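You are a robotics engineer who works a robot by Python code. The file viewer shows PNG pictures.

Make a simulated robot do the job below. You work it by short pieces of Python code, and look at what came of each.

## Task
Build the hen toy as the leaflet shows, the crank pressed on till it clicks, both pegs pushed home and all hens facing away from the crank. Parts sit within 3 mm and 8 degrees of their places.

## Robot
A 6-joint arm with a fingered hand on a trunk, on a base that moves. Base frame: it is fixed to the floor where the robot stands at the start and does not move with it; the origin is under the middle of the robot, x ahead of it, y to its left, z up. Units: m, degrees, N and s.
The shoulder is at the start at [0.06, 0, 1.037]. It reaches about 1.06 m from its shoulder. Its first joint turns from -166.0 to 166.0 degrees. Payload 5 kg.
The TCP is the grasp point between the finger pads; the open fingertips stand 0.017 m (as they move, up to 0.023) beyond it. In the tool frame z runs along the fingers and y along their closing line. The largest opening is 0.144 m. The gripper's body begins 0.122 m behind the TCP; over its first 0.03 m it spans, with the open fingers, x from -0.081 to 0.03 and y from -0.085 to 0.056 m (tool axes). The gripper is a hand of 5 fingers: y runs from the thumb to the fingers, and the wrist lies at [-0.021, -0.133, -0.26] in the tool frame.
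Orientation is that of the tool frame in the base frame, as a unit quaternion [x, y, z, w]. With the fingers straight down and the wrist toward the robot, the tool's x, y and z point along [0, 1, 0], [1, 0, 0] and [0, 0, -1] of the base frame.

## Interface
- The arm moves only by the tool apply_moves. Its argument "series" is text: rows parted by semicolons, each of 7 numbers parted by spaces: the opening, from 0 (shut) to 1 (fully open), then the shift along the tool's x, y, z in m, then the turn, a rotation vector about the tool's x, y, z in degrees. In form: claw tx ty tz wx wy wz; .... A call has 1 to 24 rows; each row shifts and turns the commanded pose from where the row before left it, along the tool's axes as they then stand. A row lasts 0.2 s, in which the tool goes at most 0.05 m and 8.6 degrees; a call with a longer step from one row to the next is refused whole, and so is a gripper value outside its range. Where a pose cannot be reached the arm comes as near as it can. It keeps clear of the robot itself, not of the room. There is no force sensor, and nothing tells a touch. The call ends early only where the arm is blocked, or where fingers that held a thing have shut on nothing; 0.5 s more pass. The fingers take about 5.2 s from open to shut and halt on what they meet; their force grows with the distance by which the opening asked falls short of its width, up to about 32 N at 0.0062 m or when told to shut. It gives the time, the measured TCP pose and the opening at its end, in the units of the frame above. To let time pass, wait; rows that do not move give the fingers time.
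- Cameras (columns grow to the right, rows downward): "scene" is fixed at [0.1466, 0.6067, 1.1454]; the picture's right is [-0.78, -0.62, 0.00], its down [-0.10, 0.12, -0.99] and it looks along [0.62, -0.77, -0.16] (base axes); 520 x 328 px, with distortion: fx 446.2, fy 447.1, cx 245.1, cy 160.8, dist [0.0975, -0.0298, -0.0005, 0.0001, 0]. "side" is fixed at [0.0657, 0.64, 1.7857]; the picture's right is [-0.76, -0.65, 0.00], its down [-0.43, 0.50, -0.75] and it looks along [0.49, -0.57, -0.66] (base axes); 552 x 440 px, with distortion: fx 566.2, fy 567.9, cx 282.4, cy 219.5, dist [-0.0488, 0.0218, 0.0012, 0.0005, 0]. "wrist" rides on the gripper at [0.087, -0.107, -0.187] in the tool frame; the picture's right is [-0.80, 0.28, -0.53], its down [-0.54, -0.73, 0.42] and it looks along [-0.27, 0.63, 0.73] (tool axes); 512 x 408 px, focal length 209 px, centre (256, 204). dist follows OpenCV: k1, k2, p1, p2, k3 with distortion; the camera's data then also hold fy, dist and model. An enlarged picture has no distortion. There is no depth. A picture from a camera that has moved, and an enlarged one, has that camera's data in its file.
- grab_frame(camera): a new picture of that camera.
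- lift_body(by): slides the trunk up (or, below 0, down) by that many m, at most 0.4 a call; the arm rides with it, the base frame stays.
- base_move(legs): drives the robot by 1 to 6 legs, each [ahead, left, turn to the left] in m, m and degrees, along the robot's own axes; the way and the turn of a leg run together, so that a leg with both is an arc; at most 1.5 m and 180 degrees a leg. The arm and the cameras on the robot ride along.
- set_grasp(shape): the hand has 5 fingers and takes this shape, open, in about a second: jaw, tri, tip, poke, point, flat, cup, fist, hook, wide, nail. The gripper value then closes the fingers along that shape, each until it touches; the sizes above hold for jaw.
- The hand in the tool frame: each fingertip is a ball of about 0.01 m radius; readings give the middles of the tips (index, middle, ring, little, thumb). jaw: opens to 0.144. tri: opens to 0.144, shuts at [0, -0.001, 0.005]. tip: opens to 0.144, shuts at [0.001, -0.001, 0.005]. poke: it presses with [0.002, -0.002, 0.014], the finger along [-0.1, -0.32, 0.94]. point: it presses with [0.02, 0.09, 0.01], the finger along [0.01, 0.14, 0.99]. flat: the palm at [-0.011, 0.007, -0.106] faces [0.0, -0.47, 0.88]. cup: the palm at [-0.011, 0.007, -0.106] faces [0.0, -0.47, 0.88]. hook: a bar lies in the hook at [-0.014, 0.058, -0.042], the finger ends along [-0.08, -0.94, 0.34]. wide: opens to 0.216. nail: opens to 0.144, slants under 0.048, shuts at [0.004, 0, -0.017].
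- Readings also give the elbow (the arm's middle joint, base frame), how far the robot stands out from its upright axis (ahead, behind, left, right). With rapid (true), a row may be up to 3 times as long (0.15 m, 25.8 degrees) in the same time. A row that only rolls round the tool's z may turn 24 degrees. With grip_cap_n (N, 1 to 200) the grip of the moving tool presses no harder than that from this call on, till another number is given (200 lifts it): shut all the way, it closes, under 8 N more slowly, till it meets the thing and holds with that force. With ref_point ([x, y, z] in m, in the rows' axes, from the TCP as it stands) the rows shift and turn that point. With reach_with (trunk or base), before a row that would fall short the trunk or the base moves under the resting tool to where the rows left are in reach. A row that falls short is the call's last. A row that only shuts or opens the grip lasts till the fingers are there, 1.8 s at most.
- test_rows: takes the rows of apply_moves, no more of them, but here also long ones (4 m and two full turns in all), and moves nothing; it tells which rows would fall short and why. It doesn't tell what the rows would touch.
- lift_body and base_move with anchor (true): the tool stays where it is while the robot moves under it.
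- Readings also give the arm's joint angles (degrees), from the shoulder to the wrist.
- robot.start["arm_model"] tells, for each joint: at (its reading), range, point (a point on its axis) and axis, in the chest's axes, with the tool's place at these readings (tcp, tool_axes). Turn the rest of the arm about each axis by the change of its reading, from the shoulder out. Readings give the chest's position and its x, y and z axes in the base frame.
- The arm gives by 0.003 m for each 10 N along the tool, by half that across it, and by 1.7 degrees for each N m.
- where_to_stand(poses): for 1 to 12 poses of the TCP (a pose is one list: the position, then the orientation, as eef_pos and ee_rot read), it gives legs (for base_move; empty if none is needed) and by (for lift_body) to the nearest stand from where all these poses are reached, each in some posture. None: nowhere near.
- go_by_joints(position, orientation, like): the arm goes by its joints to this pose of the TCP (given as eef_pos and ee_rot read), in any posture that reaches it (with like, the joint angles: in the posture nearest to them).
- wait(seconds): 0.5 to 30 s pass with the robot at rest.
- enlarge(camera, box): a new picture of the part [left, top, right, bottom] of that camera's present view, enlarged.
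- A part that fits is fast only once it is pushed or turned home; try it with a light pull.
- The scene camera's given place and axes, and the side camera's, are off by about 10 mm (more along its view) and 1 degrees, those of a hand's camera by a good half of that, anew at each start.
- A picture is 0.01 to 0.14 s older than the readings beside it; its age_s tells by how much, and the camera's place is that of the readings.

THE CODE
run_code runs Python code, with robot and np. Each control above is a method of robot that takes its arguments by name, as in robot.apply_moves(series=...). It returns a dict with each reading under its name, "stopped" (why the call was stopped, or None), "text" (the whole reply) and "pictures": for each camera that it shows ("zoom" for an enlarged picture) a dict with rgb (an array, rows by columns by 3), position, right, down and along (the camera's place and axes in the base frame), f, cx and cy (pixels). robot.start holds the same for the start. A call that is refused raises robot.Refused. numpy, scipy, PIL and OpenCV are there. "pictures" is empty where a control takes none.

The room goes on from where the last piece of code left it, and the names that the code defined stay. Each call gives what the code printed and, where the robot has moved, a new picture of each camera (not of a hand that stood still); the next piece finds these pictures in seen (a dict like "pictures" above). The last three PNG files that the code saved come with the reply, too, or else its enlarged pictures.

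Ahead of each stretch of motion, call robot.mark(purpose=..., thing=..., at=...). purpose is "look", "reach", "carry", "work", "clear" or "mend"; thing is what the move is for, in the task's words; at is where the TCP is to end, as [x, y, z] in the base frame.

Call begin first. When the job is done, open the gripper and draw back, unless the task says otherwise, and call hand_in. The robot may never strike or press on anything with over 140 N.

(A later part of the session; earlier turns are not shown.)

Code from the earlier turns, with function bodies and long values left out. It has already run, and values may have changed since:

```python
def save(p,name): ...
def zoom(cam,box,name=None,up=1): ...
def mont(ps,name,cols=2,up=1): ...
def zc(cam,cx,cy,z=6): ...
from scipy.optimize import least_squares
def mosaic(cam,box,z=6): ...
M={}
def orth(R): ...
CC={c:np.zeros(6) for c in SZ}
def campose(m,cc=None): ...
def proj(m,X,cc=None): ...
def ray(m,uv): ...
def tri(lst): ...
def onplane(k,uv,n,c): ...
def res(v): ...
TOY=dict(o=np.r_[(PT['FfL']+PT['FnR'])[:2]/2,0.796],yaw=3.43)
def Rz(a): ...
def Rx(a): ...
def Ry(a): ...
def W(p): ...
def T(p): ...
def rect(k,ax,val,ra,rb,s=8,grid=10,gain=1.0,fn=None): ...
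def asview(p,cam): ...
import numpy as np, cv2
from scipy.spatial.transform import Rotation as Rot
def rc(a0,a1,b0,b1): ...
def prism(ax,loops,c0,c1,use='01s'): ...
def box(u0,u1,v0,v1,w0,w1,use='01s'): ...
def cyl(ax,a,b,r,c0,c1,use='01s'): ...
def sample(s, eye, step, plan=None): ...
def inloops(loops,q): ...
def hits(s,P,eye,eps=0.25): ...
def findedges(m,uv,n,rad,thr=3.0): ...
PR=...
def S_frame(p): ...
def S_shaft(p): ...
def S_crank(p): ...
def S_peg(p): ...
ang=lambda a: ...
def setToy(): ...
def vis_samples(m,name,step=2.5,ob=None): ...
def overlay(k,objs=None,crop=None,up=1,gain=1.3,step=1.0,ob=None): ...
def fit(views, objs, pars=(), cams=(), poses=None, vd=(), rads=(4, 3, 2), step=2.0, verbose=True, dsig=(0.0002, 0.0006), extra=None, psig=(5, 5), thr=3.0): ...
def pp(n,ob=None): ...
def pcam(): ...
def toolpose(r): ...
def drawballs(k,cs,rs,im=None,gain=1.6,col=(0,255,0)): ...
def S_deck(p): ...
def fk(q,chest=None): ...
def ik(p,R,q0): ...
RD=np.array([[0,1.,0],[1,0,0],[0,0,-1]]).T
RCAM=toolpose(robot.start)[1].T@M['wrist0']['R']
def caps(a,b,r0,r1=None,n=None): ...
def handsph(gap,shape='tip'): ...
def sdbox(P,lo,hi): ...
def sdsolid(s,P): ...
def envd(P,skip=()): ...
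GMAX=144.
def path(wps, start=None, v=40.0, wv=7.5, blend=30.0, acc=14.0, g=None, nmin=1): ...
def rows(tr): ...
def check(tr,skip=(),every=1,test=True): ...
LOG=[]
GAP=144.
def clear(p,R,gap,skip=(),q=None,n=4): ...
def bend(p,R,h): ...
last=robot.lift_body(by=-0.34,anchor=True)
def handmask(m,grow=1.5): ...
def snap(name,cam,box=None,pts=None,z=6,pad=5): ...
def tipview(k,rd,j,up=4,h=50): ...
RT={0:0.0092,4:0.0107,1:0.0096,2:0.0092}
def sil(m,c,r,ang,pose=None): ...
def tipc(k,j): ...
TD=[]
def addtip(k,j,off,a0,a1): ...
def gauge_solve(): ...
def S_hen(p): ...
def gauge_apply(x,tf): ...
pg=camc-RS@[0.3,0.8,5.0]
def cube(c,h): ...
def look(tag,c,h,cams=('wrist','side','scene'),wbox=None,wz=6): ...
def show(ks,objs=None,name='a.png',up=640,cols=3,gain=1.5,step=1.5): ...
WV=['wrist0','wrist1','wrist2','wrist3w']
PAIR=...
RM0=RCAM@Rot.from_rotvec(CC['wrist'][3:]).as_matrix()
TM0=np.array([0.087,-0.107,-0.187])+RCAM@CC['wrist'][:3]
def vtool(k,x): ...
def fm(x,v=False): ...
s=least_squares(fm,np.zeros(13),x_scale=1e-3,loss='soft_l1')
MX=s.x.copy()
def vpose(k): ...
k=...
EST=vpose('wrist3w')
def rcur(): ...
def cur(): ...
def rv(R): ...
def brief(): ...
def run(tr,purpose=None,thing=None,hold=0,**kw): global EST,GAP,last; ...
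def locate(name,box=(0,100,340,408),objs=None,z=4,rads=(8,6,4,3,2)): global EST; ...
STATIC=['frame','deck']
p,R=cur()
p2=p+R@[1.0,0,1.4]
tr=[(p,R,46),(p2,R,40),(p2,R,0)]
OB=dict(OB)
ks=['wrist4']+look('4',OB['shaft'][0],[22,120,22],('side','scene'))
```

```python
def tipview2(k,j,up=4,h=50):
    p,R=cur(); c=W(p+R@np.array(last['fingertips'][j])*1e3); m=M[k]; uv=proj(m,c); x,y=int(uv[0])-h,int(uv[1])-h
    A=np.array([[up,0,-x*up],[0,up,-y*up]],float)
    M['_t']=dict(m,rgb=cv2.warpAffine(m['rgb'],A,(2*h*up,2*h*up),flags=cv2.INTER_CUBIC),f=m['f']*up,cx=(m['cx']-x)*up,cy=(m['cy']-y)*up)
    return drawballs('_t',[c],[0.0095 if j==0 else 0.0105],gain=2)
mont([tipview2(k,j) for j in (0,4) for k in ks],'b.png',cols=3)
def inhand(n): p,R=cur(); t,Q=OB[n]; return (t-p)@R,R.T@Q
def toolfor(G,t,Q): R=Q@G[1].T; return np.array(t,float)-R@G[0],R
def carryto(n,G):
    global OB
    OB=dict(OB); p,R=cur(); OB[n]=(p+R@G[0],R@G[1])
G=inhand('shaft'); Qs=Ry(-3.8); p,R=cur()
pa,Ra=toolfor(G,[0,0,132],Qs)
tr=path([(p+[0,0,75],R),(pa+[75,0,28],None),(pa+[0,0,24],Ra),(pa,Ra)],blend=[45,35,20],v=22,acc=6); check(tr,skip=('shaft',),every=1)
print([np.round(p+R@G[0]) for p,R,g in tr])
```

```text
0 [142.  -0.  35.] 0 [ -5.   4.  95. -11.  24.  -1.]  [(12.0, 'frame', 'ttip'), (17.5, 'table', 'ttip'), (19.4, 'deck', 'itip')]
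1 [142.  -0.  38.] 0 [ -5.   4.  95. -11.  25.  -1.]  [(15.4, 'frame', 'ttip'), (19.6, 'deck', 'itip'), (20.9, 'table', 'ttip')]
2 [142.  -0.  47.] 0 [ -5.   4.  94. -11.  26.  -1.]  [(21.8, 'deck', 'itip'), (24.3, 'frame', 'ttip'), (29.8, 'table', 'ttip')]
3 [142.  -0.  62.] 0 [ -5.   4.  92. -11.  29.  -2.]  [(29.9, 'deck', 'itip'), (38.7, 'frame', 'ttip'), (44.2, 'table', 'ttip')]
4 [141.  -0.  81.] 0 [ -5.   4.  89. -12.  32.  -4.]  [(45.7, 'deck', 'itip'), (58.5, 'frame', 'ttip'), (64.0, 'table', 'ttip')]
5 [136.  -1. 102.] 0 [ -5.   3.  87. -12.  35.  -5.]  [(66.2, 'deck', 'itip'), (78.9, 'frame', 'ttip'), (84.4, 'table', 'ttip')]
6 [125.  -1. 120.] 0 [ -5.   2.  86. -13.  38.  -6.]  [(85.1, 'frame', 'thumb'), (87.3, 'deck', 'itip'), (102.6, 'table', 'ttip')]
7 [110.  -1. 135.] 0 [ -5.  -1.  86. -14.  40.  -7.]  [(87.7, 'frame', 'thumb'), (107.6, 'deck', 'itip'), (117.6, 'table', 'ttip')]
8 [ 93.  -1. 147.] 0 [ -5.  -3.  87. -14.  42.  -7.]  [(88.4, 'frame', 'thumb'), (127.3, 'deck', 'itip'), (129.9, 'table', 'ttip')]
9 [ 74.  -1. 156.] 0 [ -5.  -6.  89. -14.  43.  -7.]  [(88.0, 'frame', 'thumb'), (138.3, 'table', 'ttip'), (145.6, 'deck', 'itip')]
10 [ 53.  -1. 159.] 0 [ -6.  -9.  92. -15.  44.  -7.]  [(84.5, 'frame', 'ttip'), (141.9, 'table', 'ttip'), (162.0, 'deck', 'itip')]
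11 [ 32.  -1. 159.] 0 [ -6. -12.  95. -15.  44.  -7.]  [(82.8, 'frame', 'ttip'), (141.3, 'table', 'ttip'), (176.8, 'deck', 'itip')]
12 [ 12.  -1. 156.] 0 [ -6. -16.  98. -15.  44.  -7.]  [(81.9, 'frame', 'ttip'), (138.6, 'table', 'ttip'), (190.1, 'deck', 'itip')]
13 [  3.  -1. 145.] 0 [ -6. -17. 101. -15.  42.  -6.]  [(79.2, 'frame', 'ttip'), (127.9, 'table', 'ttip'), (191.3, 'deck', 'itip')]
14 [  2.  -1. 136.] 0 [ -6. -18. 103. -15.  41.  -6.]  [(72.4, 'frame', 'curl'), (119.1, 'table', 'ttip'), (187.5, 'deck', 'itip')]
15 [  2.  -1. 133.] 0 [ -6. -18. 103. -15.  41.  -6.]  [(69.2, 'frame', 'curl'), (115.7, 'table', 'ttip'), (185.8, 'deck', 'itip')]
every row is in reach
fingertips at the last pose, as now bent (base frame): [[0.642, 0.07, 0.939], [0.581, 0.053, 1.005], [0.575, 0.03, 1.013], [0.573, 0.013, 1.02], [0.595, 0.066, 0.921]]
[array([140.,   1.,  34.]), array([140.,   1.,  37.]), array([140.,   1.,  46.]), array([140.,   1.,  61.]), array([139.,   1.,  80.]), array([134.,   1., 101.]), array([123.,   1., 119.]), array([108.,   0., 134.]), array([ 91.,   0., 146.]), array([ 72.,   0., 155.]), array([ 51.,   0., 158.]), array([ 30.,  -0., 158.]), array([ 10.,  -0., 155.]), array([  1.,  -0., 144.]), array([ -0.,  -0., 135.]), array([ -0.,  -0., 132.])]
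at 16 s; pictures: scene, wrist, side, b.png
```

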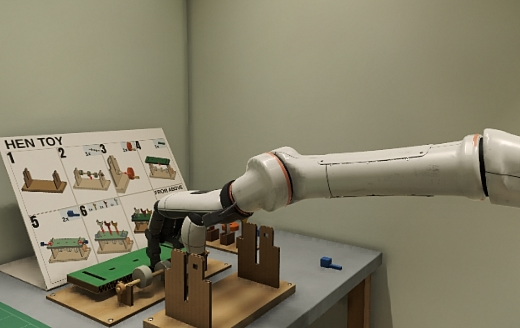

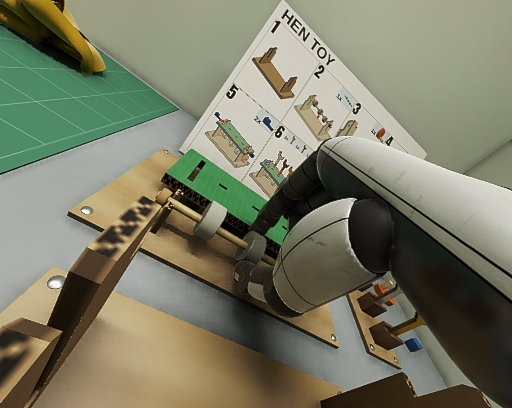

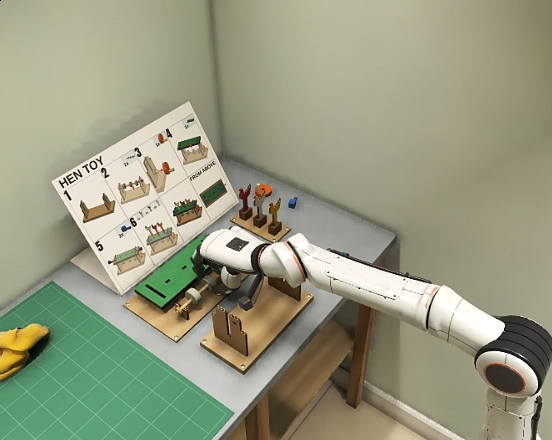

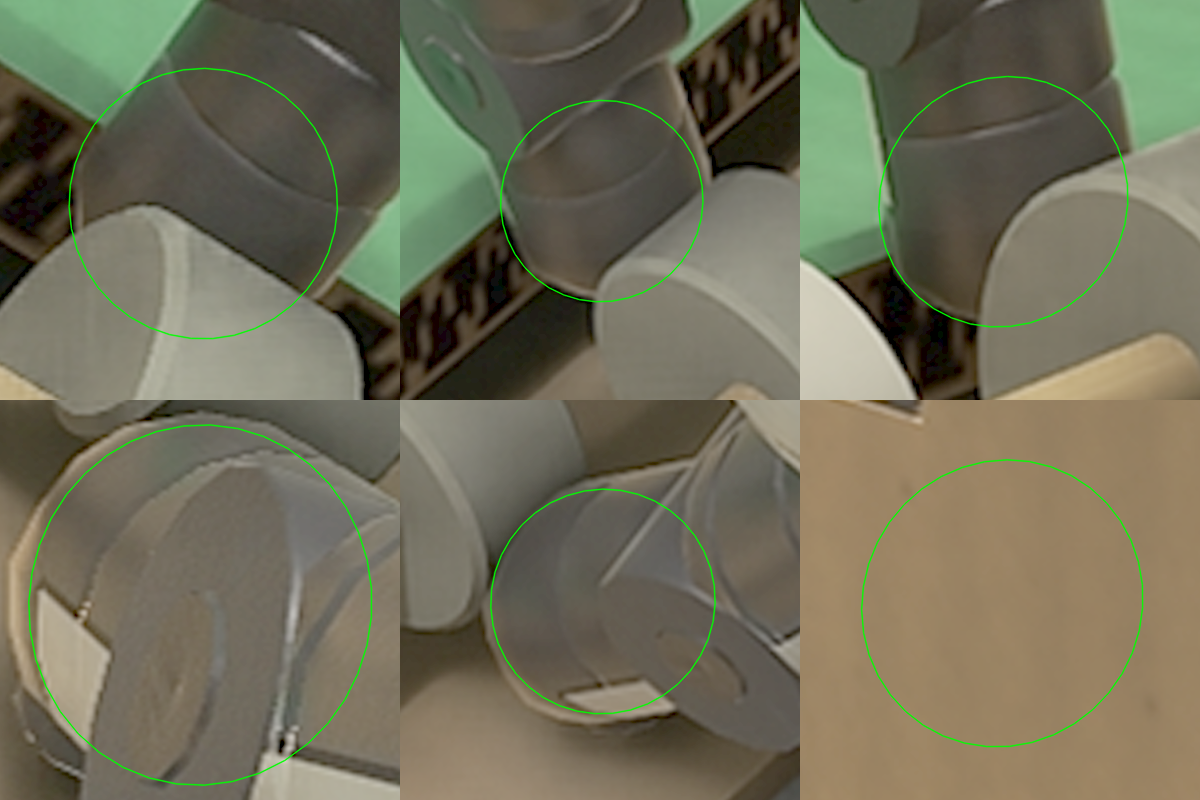

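```python
pa,Ra=toolfor(G,[0,0,131],Qs)
tr=path([(p+[0,0,70],R),(pa+[65,0,14],None),(pa+[0,0,12],Ra),(pa,Ra)],blend=[45,30,10],v=22,acc=6)
run(tr,'carry','camshaft')
carryto('shaft',G); locate('wrist5'); carryto('shaft',G); M['wrist5']['OB']=OB
ks=['wrist5']+look('5',OB['shaft'][0],[22,120,22],('side','scene'))
fit(ks,['shaft'],poses=dict(shaft='uvwabc'),rads=(8,5,3,2)); pp('shaft'); print(fit.sd); show(ks,['shaft','frame'])
```

```text
["joints allow a turn about the tool's z of: [120.0, 0.0]"]
t 18.7 stopped None read p [  2.2  -0.9 132.2] gap 0.0338 tips [0.0016, 0.0244, 0.0048] [-0.0001, -0.0254, 0.003] q [-5.7, -17.9, 0.0, 103.2, -14.1, 40.4, -6.2] chest z 0.7
  read miss [-0.   0.5  0.1] [0.04 0.03 0.06]
wrist5/frame n758 0.20  wrist5/deck n208 0.20
  seen p [  1.59  -1.48 131.86] rot [ -0.04 -22.99  -0.24] vs expected [-0.6  -0.12 -0.22] [ 0.02 -0.11  0.13] sd [0.12 0.08 0.13 0.35 0.53 0.23]
wrist5/shaft n219 0.24  side5/shaft n271 0.20  scene5/shaft n253 0.25
shaft [ -0.42  -0.3  130.54] [-0.03 -3.51  0.45]
[0.0709 0.0418 0.0658 0.0536 0.6001 0.0586]
at 19 s; pictures: scene, wrist, side, a.png
```

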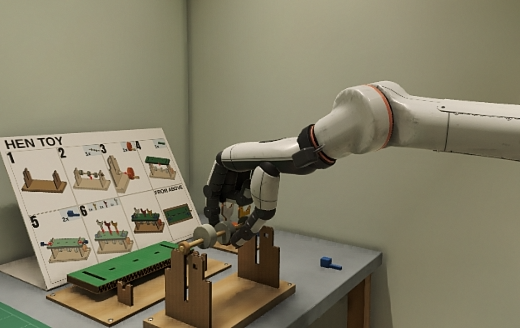

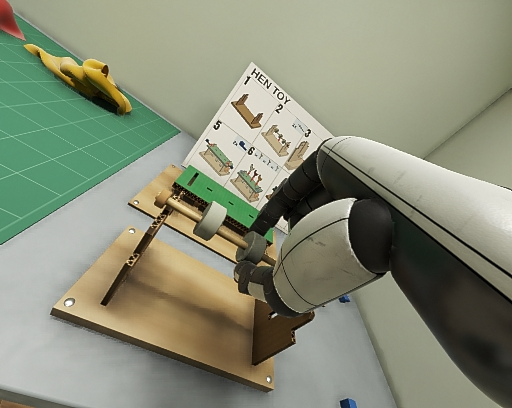

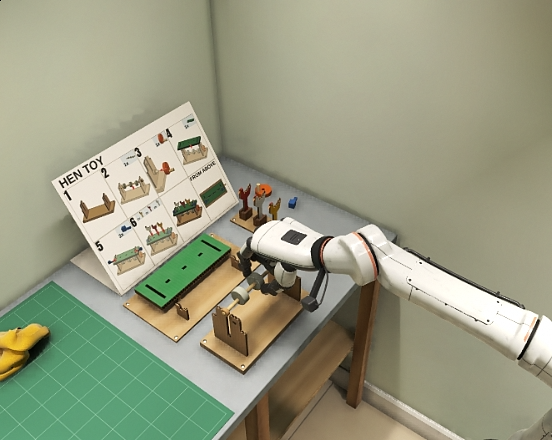

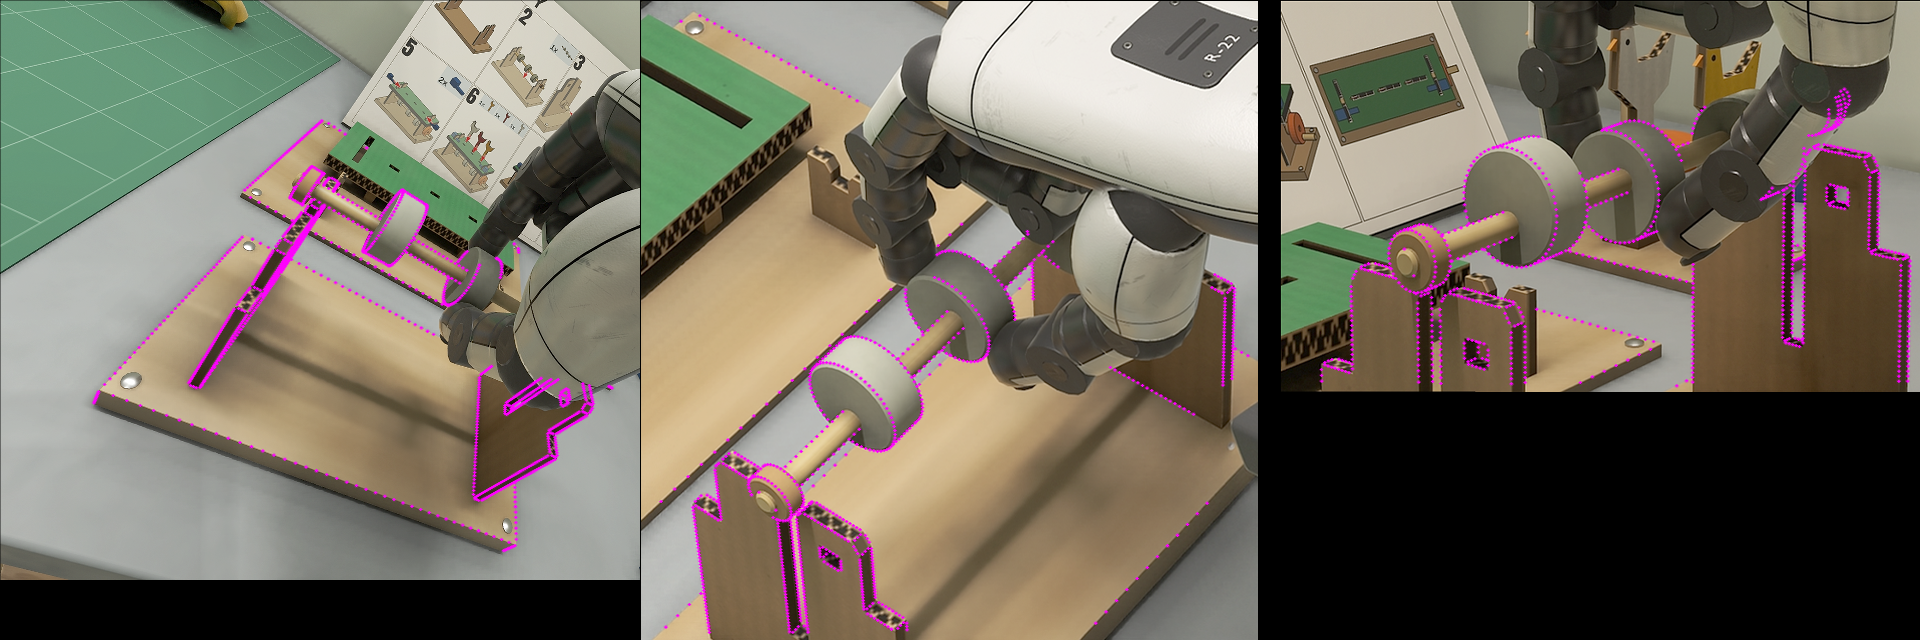

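```python
G=inhand('shaft'); Qs=Ry(-3.5)
p1,R1=toolfor(G,[0,0,124],Qs); p2,R2=toolfor(G,[0,0,51.9],Qs)
print(clear(p2,R2,34,('shaft',)))
tr=path([(p1,R1),(p2,R2)],blend=2,v=9,acc=3)
run(tr,'carry','camshaft')
carryto('shaft',G); locate('wrist6'); carryto('shaft',G); M['wrist6']['OB']=OB
ks=['wrist6']+look('6',OB['shaft'][0],[22,120,22],('side','scene'))
fit(ks,['shaft'],poses=dict(shaft='uvwabc'),rads=(8,5,3,2)); pp('shaft'); print(fit.sd); show(ks,['shaft'])
```

```text
[(14.7, 'frame', 'ttip'), (29.2, 'table', 'ttip'), (145.9, 'deck', 'itip'), (203.2, 'henY', 'curl')]
["joints allow a turn about the tool's z of: [0.0, 0.0]"]
t 21.4 stopped None read p [ 3.2 -0.5 53.6] gap 0.0331 tips [0.0016, 0.0244, 0.0048] [0.0003, -0.0261, 0.0034] q [-6.1, -18.7, 0.0, 114.8, -14.3, 28.0, 1.1] chest z 0.7
  read miss [1.2 0.7 0.4] [-0.17  0.22  0.01]
wrist6/frame n584 0.33  wrist6/deck n176 0.19
  seen p [ 2.68 -0.76 53.43] rot [ -0.2  -23.1   -0.72] vs expected [0.69 0.44 0.2 ] [-0.08 -0.12 -0.05] sd [0.07 0.06 0.11 0.33 0.42 0.27]
wrist6/shaft n203 0.26  side6/shaft n215 0.18  scene6/shaft n162 0.18
shaft [ 0.41  0.5  51.95] [ 0.19 -3.3  -0.03]
[0.075  0.0496 0.0739 0.0567 0.6779 0.0617]
at 21 s; pictures: scene, wrist, side, a.png
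```

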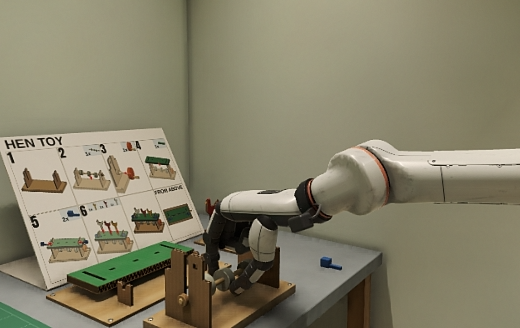

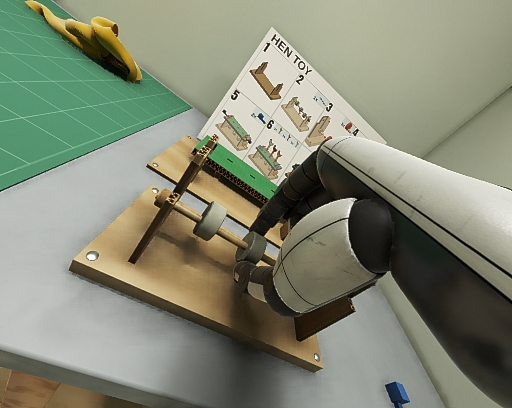

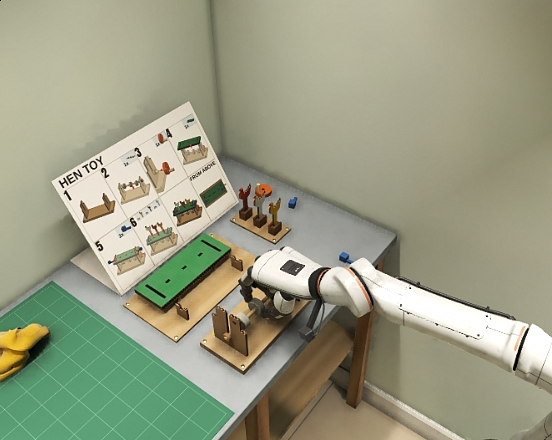

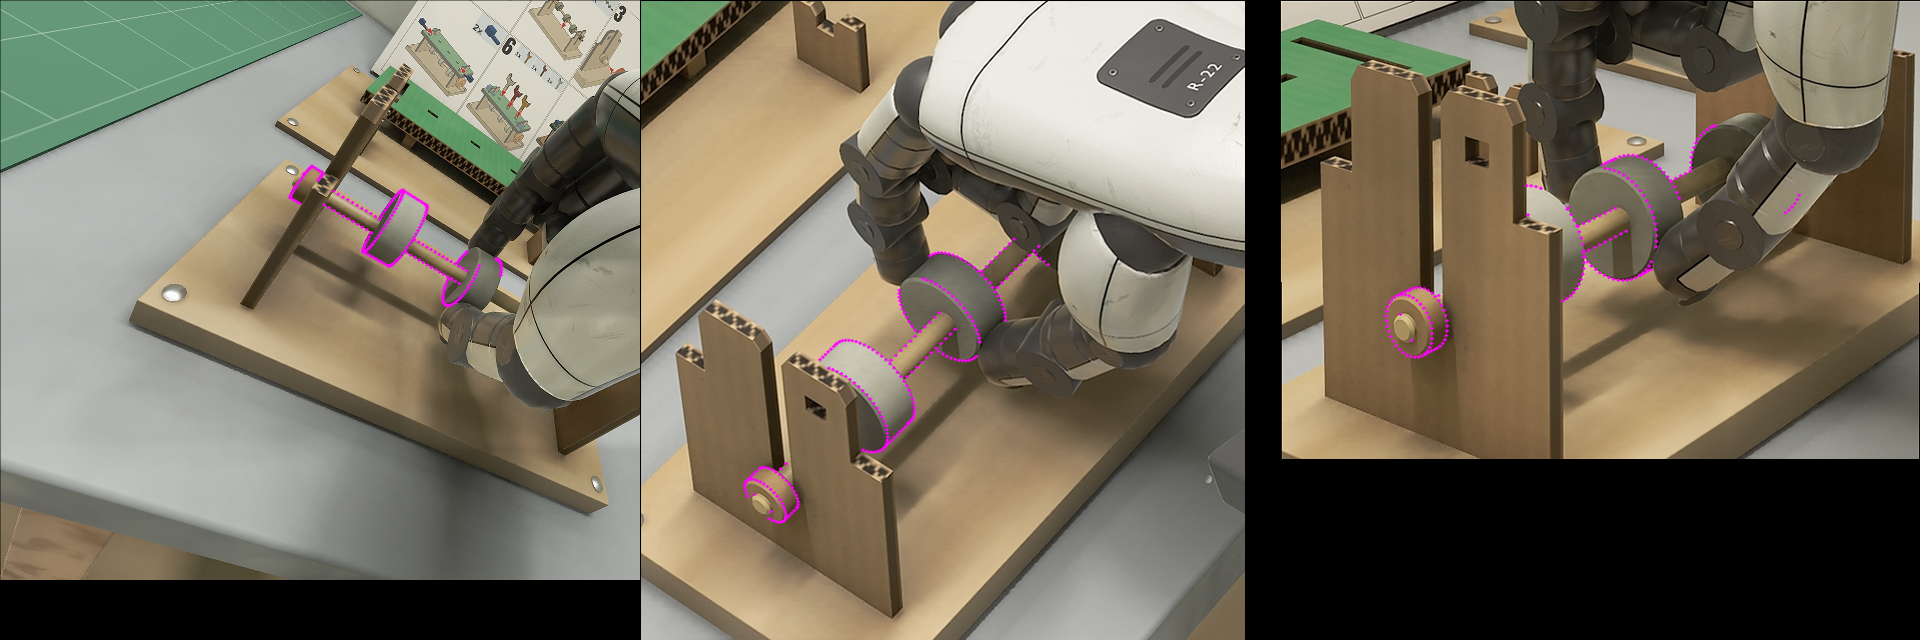

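```python
def lift(by,anchor=False):
    global last,EST
    c0=np.array(last['chest position']); last=robot.lift_body(by=by,anchor=anchor) if anchor else robot.lift_body(by=by); LOG.append(last['text'])
    if not anchor: EST=(EST[0]+[0,0,(last['chest position'][2]-c0[2])*1e3],EST[1])
    brief(); p,R=rcur(); print('  read miss',np.round(p-EST[0],1),rv(R@EST[1].T))
p,R=cur()
robot.mark(purpose='clear',thing='camshaft',at=list(W(p+[0,0,190])))
run([(p,R,0),(p,R,56)])
lift(0.19)
OB=dict(OB); locate('wrist7'); ks=['wrist7']+look('7',OB['shaft'][0],[22,120,22],('side','scene'))
fit(ks,['shaft'],poses=dict(shaft='uvwabc'),rads=(8,5,3,2)); pp('shaft'); show(ks,['shaft'])
RK=Rz(12)@Ry(-1)@Rx(-30)@RD; ck=OB['crank'][0]
pk=ck+[0,0,10.2]-RK@[0.4,-0.3,5.0]
p,R=cur()
tr=path([(pk+[-25,15,190],RK),(pk+[0,0,110],RK),(pk+[0,0,35],RK)],blend=[80,30],v=32,acc=10); check(tr); print(clear(pk,RK,56,n=7))
```

```text
["joints allow a turn about the tool's z of: [0.0, 0.0]"]
t 23.1 stopped None read p [ 3.6 -0.4 53.6] gap 0.0559 tips [0.0013, 0.0372, 0.0051] [-0.0003, -0.0405, 0.0047] q [-6.1, -18.7, 0.0, 114.8, -14.3, 28.0, 1.2] chest z 0.7
  read miss [0.9 0.4 0.2] [0.07 0.34 0.09]
t 26.0 stopped None read p [  3.9  -0.4 243.1] gap 0.0559 tips [0.0013, 0.0372, 0.0051] [-0.0003, -0.0405, 0.0047] q [-6.1, -18.7, 0.0, 114.4, -14.3, 28.5, 0.8] chest z 0.8864
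  read miss [1.2 0.4 3.3] [-0.09  0.5   0.06]
wrist7/frame n999 0.18  wrist7/deck n261 0.21
  seen p [  2.6   -0.83 242.48] rot [ -0.2  -22.87  -0.71] vs expected [-0.08 -0.08  2.65] [-0.    0.23  0.  ] sd [0.16 0.15 0.15 0.43 0.51 0.24]
wrist7/shaft n404 0.23  side7/shaft n369 0.23  scene7/shaft n290 0.22
shaft [ 0.38  0.49 51.64] [ 0.02 -4.9  -0.  ]
0 [  3.  -1. 242.] 56 [ -6. -19. 115. -14.  28.   1.]  [(126.5, 'frame', 'ttip'), (149.9, 'shaft', 'ttip'), (214.2, 'table', 'ttip')]
1 [  6.  -6. 242.] 56 [ -5. -18. 114. -13.  28.  -1.]  [(122.8, 'frame', 'ttip'), (149.9, 'shaft', 'ttip'), (213.9, 'table', 'ttip')]
2 [ 15. -19. 240.] 56 [ -4. -16. 112. -11.  29.  -6.]  [(113.9, 'frame', 'ttip'), (147.9, 'shaft', 'ttip'), (212.8, 'table', 'ttip')]
3 [ 31. -40. 238.] 56 [ -1. -13. 109.  -8.  30. -12.]  [(101.7, 'frame', 'ttip'), (144.0, 'shaft', 'ttip'), (211.2, 'table', 'ttip')]
4 [ 49. -66. 235.] 56 [  2.  -9. 105.  -5.  32. -19.]  [(91.2, 'frame', 'ttip'), (143.1, 'shaft', 'ttip'), (209.3, 'table', 'ttip')]
5 [ 67. -92. 233.] 56 [  4.  -5. 101.  -4.  34. -24.]  [(87.1, 'frame', 'ttip'), (147.7, 'shaft', 'ttip'), (189.0, 'henY', 'itip')]
6 [  86. -117.  230.] 56 [  6.  -1.  96.  -4.  36. -29.]  [(91.3, 'frame', 'ttip'), (153.1, 'shaft', 'ttip'), (165.7, 'henY', 'itip')]
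7 [ 104. -143.  227.] 56 [  8.   3.  91.  -4.  38. -33.]  [(104.9, 'frame', 'ttip'), (144.9, 'henY', 'ttip'), (153.3, 'henW', 'itip')]
8 [ 123. -169.  224.] 56 [  9.   8.  86.  -5.  40. -37.]  [(122.3, 'henY', 'ttip'), (125.0, 'frame', 'ttip'), (131.9, 'henW', 'itip')]
9 [ 141. -195.  221.] 56 [ 11.  13.  80.  -6.  42. -40.]  [(104.5, 'henY', 'ttip'), (114.9, 'henW', 'itip'), (128.7, 'henR', 'itip')]
10 [ 160. -221.  218.] 56 [ 12.  17.  74.  -8.  45. -43.]  [(93.9, 'henY', 'ttip'), (104.3, 'henW', 'itip'), (112.3, 'henR', 'itip')]
11 [ 178. -247.  216.] 56 [ 13.  23.  66. -10.  48. -46.]  [(91.4, 'henY', 'ttip'), (101.1, 'henW', 'itip'), (102.6, 'henR', 'itip')]
12 [ 197. -273.  213.] 56 [ 14.  28.  58. -12.  52. -49.]  [(95.6, 'henY', 'ttip'), (99.5, 'henR', 'itip'), (99.8, 'henW', 'ttip')]
13 [ 215. -299.  210.] 56 [ 15.  35.  48. -14.  57. -53.]  [(99.7, 'henW', 'ttip'), (100.0, 'henR', 'itip'), (102.7, 'henY', 'ttip')]
14 [ 234. -324.  205.] 56 [ 15.  43.  35. -18.  64. -57.]  [(86.7, 'wallR', 'curl'), (104.8, 'henR', 'itip'), (106.9, 'henW', 'ttip')]
15 [ 251. -344.  188.] 56 [ 16.  54.  19. -21.  71. -61.]  [(69.3, 'wallR', 'curl'), (101.3, 'leaf', 'itip'), (105.1, 'henR', 'itip')]
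16 [ 262. -353.  160.] 56 [ 16.  58.  16. -20.  70. -61.]  [(60.0, 'wallR', 'curl'), (82.3, 'leaf', 'index'), (96.8, 'henW', 'thumb')]
17 [ 270. -358.  130.] 56 [ 17.  56.  23. -18.  63. -59.]  [(55.2, 'wallR', 'curl'), (62.7, 'leaf', 'index'), (79.7, 'henR', 'thumb')]
18 [ 273. -360.   98.] 56 [ 17.  54.  31. -16.  55. -56.]  [(46.5, 'leaf', 'index'), (53.4, 'wallR', 'curl'), (54.9, 'crank', 'itip')]
19 [ 273. -360.   72.] 56 [ 17.  53.  38. -14.  50. -55.]  [(32.5, 'crank', 'itip'), (35.4, 'leaf', 'index'), (44.0, 'henW', 'thumb')]
20 [ 273. -360.   56.] 56 [ 17.  52.  40. -13.  47. -54.]  [(21.8, 'crank', 'itip'), (29.0, 'leaf', 'index'), (32.2, 'henW', 'thumb')]
21 [ 273. -360.   50.] 56 [ 17.  52.  41. -13.  46. -53.]  [(19.1, 'crank', 'itip'), (26.7, 'leaf', 'index'), (27.7, 'henW', 'thumb')]
every row is in reach
fingertips at the last pose, as now bent (base frame): [[0.946, -0.266, 0.848], [0.896, -0.254, 0.916], [0.896, -0.27, 0.939], [0.897, -0.279, 0.954], [0.871, -0.288, 0.847]]
[(0.8, 'table', 'ttip'), (4.8, 'crank', 'ttip'), (10.9, 'henW', 'thumb'), (13.0, 'henR', 'palm'), (15.0, 'leaf', 'index'), (20.1, 'henY', 'cam'), (37.2, 'peg2', 'thumb')]
at 26 s; pictures: scene, wrist, side, a.png
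```

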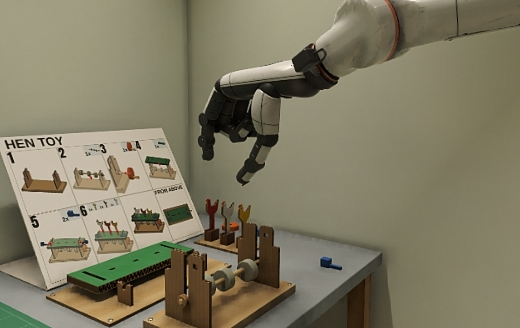

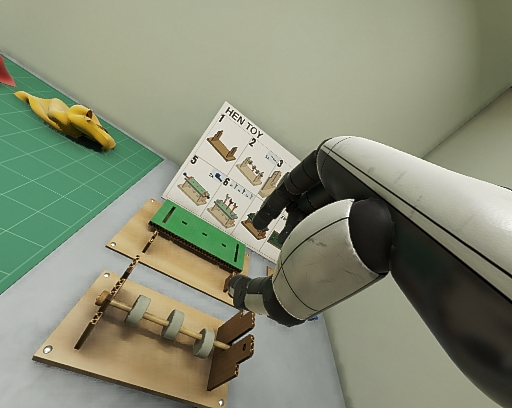

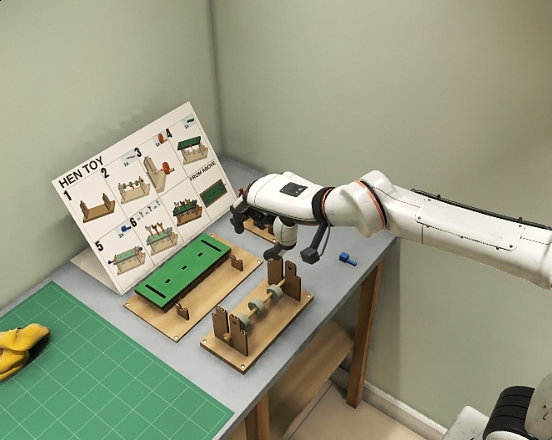

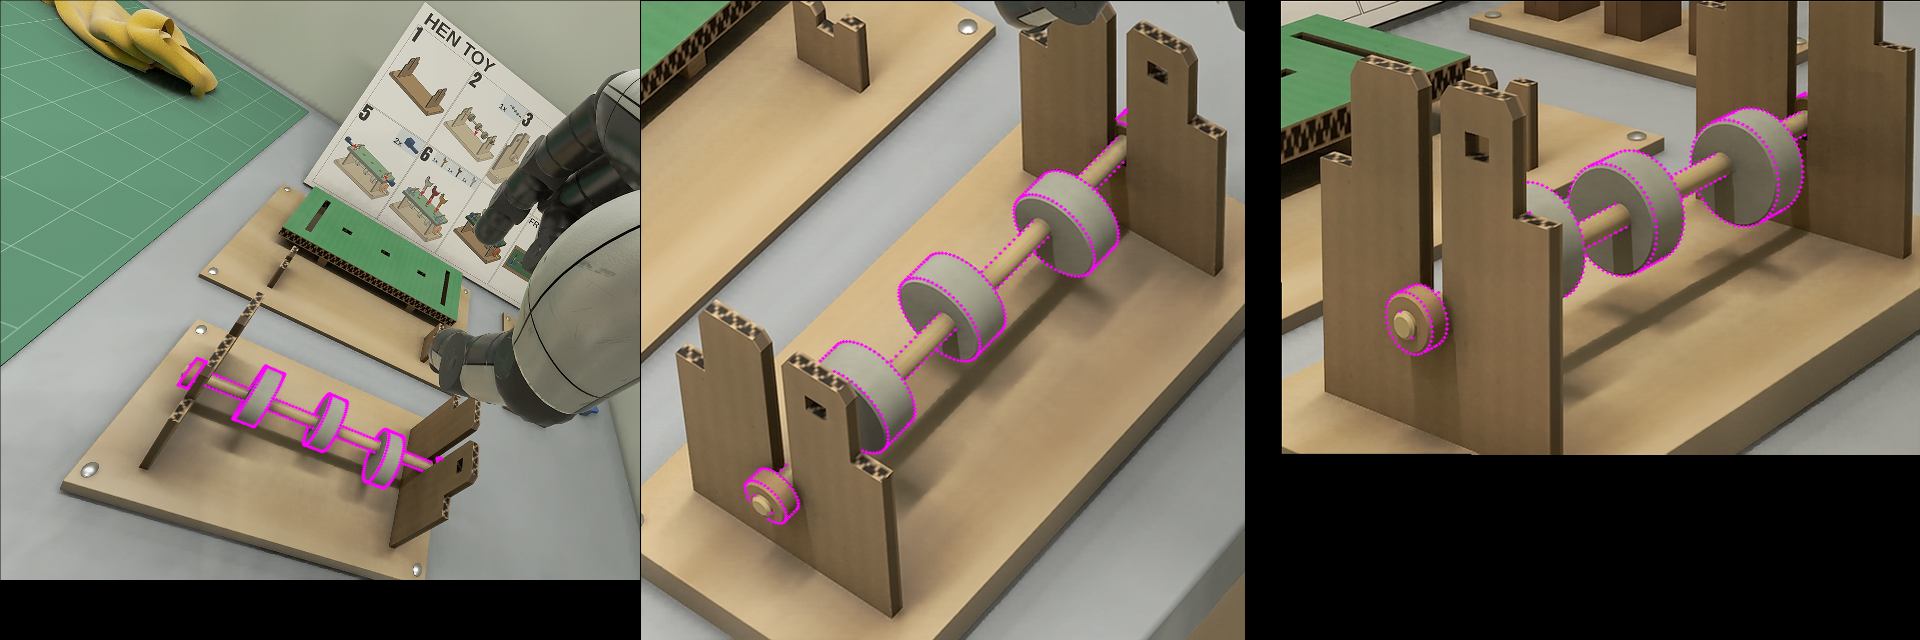

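```python
tr=path([(pk+[-45,18,150],RK),(pk+[0,0,75],RK),(pk+[0,0,28],RK)],blend=[70,30],v=32,acc=10); check(tr[:1]+tr[9:],test=False)
print(robot.test_rows(series='; '.join(rows(tr)))['text'])
S=handsph(40); A=np.array(S['index']+S['thumb']+S['curl']); t,Q=OB['crank']; print('pin clearance',(sdsolid(S_crank(PR)[2],(pk+A[:,:3]@RK.T-t)@Q)-A[:,3]).min())
```

```text
0 [  3.  -1. 242.] 56 [ -6. -19. 115. -14.  28.   1.]  [(126.5, 'frame', 'ttip'), (149.9, 'shaft', 'ttip'), (214.2, 'table', 'ttip')]
1 [ 125. -187.  200.] 56 [ 10.   9.  87.  -4.  38. -39.]  [(95.9, 'henY', 'ttip'), (102.4, 'henW', 'itip'), (123.3, 'henR', 'itip')]
2 [ 142. -212.  194.] 56 [ 12.  14.  82.  -5.  40. -42.]  [(77.4, 'henY', 'ttip'), (84.0, 'henW', 'itip'), (101.3, 'henR', 'itip')]
3 [ 159. -236.  189.] 56 [ 13.  18.  77.  -7.  42. -44.]  [(66.6, 'henY', 'ttip'), (73.0, 'henW', 'itip'), (84.3, 'henR', 'itip')]
4 [ 175. -261.  183.] 56 [ 14.  23.  71.  -9.  44. -47.]  [(64.9, 'henY', 'ttip'), (69.6, 'henW', 'itip'), (73.2, 'henR', 'itip')]
5 [ 192. -286.  177.] 56 [ 15.  28.  64. -11.  47. -50.]  [(64.0, 'henY', 'ttip'), (67.2, 'henR', 'itip'), (72.5, 'henW', 'ttip')]
6 [ 208. -311.  171.] 56 [ 16.  33.  56. -13.  50. -52.]  [(66.5, 'henR', 'itip'), (73.7, 'henW', 'ttip'), (74.1, 'henY', 'ttip')]
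7 [ 226. -333.  160.] 56 [ 16.  39.  48. -15.  53. -55.]  [(70.3, 'henR', 'itip'), (79.0, 'henW', 'ttip'), (80.0, 'wallR', 'curl')]
8 [ 243. -347.  139.] 56 [ 16.  44.  42. -15.  54. -56.]  [(66.2, 'wallR', 'curl'), (72.5, 'henR', 'index'), (75.7, 'henW', 'thumb')]
9 [ 259. -354.  114.] 56 [ 17.  49.  38. -15.  53. -56.]  [(59.2, 'wallR', 'curl'), (63.7, 'leaf', 'index'), (66.1, 'crank', 'itip')]
10 [ 270. -359.   87.] 56 [ 17.  52.  37. -15.  51. -55.]  [(43.0, 'crank', 'itip'), (43.4, 'leaf', 'index'), (53.1, 'henW', 'thumb')]
11 [ 273. -360.   63.] 56 [ 17.  53.  39. -14.  48. -54.]  [(26.1, 'crank', 'itip'), (31.8, 'leaf', 'index'), (37.6, 'henW', 'thumb')]
12 [ 273. -360.   48.] 56 [ 17.  52.  42. -13.  45. -53.]  [(18.6, 'crank', 'itip'), (26.2, 'leaf', 'index'), (26.8, 'henW', 'thumb')]
13 [ 273. -360.   43.] 56 [ 17.  52.  42. -13.  44. -53.]  [(17.4, 'crank', 'itip'), (23.1, 'henW', 'thumb'), (24.2, 'leaf', 'index')]
every row is in reach
fingertips at the last pose, as now bent (base frame): [[0.947, -0.266, 0.841], [0.896, -0.254, 0.909], [0.896, -0.27, 0.932], [0.897, -0.279, 0.947], [0.872, -0.288, 0.84]]
pin clearance 9.480695303274679
at 26 s; pictures: scene, wrist, side
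```

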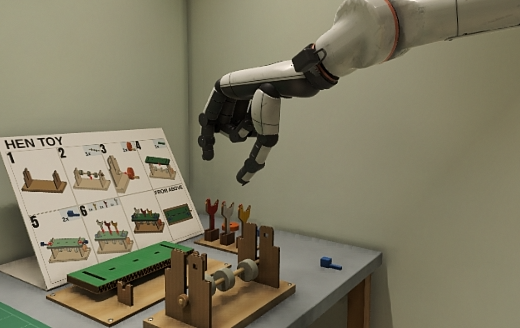

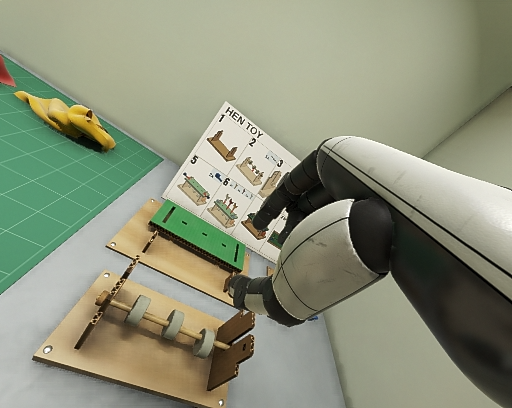

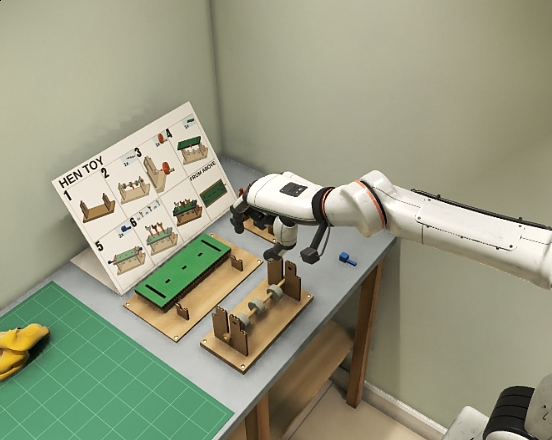

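```python
run(tr,'reach','crank')
STATIC=['frame','deck','henY','henW','henR','crank','peg2']
locate('wrist8'); ks=['wrist8']+look('8',[230,-310,70],[70,60,70],('side','scene')); show(ks,['crank','henR'],up=800,cols=2)
```

```text
["joints allow a turn about the tool's z of: [10.0, -10.0]"]
t 31.4 stopped None read p [ 274.2 -360.7   44. ] gap 0.0559 tips [0.0013, 0.0372, 0.0051] [-0.0003, -0.0405, 0.0047] q [16.5, 51.7, 0.0, 42.9, -12.9, 44.0, -52.4] chest z 0.8854
  read miss [ 0.8 -0.6  1.3] [-0.04 -0.33 -0.3 ]
wrist8/frame n59 0.15  wrist8/henY n76 0.45  wrist8/henW n143 0.68  wrist8/henR n107 0.71  wrist8/crank n120 0.25  wrist8/peg2 n80 0.52
  seen p [ 274.44 -359.64   45.04] rot [-29.97  -4.54  11.08] vs expected [1.1  0.38 2.31] [-0.13 -0.52 -0.26] sd [0.03 0.03 0.05 0.31 0.35 0.28]
at 31 s; pictures: scene, wrist, side, a.png
```

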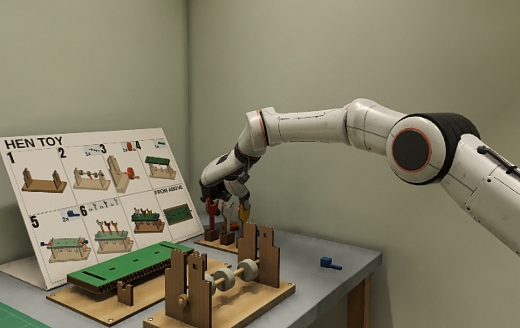

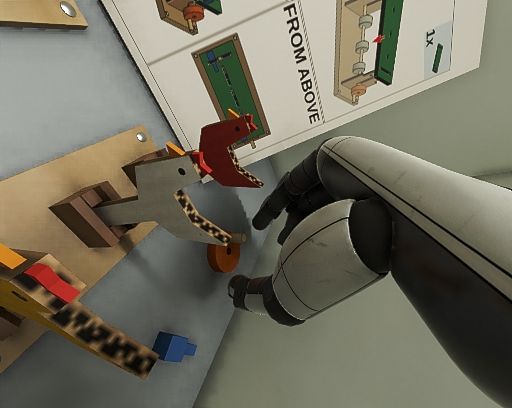

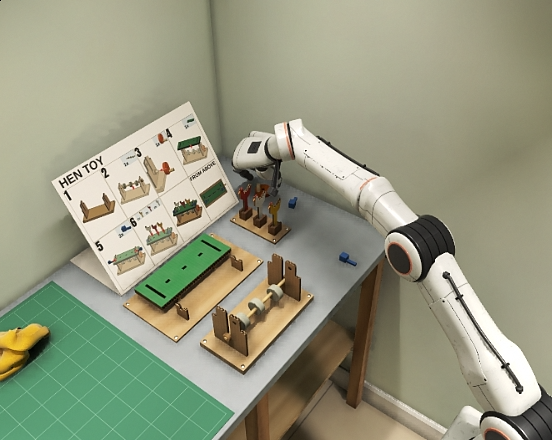

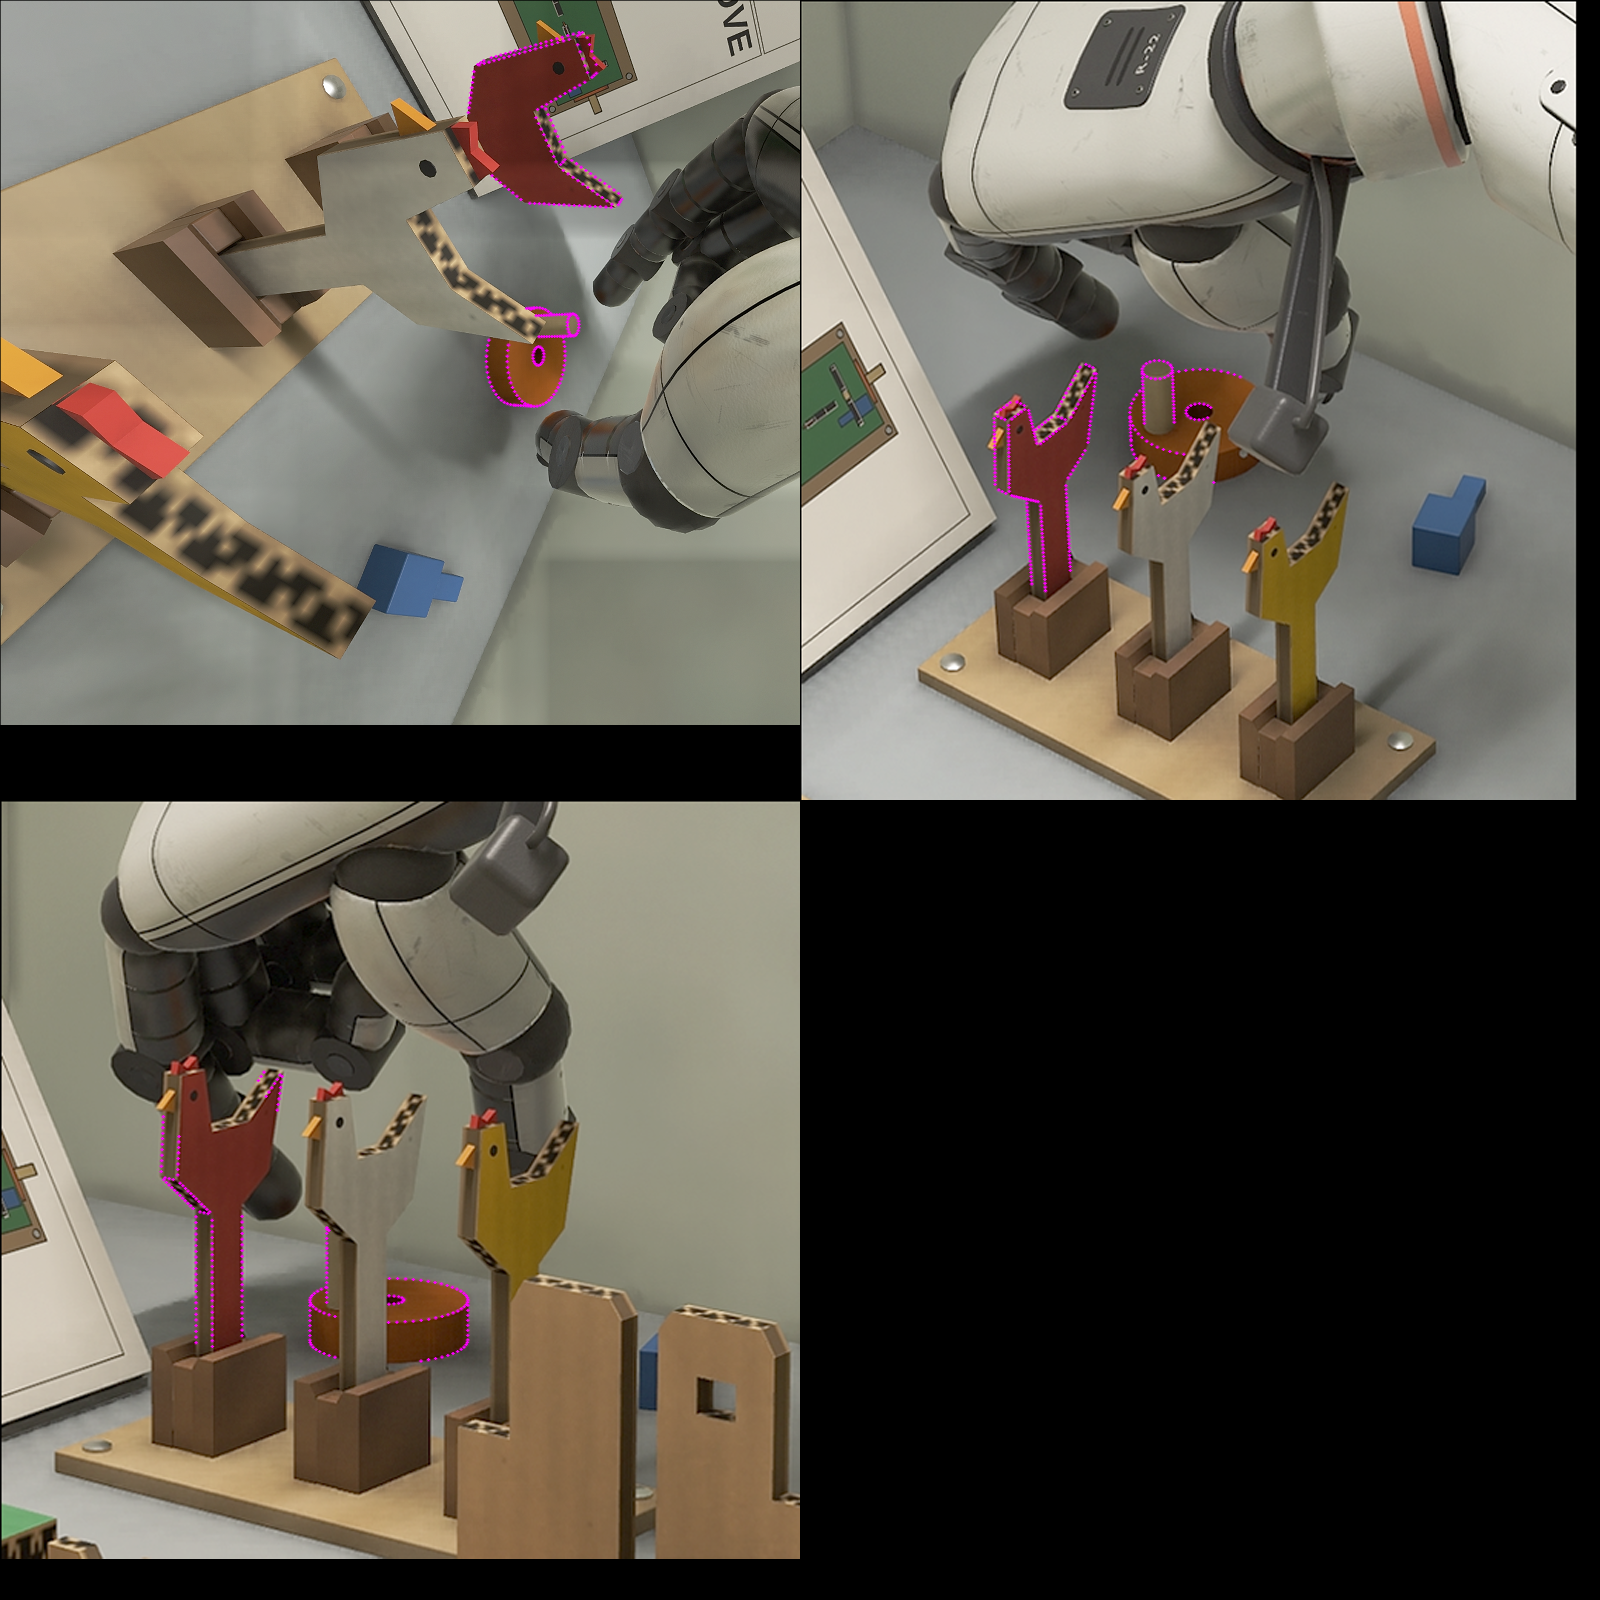

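```python
def relocate(name,objs,dsig=(0.003,0.0004),rads=(4,3,2)):
    global EST
    m=M[name]; m['dsig']=dsig; fit([name],objs,vd=[name],rads=rads,thr=5); p,R=vpose(name)
    print('  seen p',np.round(p,2),'rot',rv(R@RD.T),'vs expected',np.round(p-EST[0],2),rv(R@EST[1].T),'d',np.round(m['d'][:3]*1e3,2),np.round(np.degrees(m['d'][3:]),2),'sd',np.round(fit.sd,2)); EST=(p,R); handmask(m)
def locate(name,box=(0,100,340,408),objs=None,z=4,rads=(8,6,4,3,2)):
    snap(name,'wrist',list(box),z=z); M[name]['d']=np.zeros(6); relocate(name,objs or STATIC,rads=rads); return name
for k in ['wrist4','wrist5','wrist6','wrist7','wrist8']: print(k,np.round(M[k]['d'][:3]*1e3,2),np.round(np.degrees(M[k]['d'][3:]),2))
relocate('wrist8',['frame','crank','peg2'])
mont([tipview2(k,j) for j in (0,4) for k in ks],'b.png',cols=3)
```

```text
wrist4 [-1.33 -0.15  0.3 ] [-0.07  0.04 -0.04]
wrist5 [-1.22 -0.87  0.34] [-0.07 -0.08 -0.  ]
wrist6 [-0.85 -1.55  0.32] [-0.04 -0.16 -0.07]
wrist7 [-0.73 -0.71  0.21] [ 0.04  0.06 -0.02]
wrist8 [ 0.15  1.64 -0.34] [-0.07 -0.15 -0.04]
wrist8/frame n59 0.25  wrist8/crank n123 0.22  wrist8/peg2 n80 0.31
  seen p [ 274.37 -359.4    45.19] rot [-29.87  -4.42  11.15] vs expected [-0.07  0.23  0.14] [0.08 0.14 0.04] d [0.25 1.63 0.33] [-0. -0. -0.] sd [0.09 0.08 0.09 0.38 0.38 0.34]
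at 31 s; pictures: b.png
```

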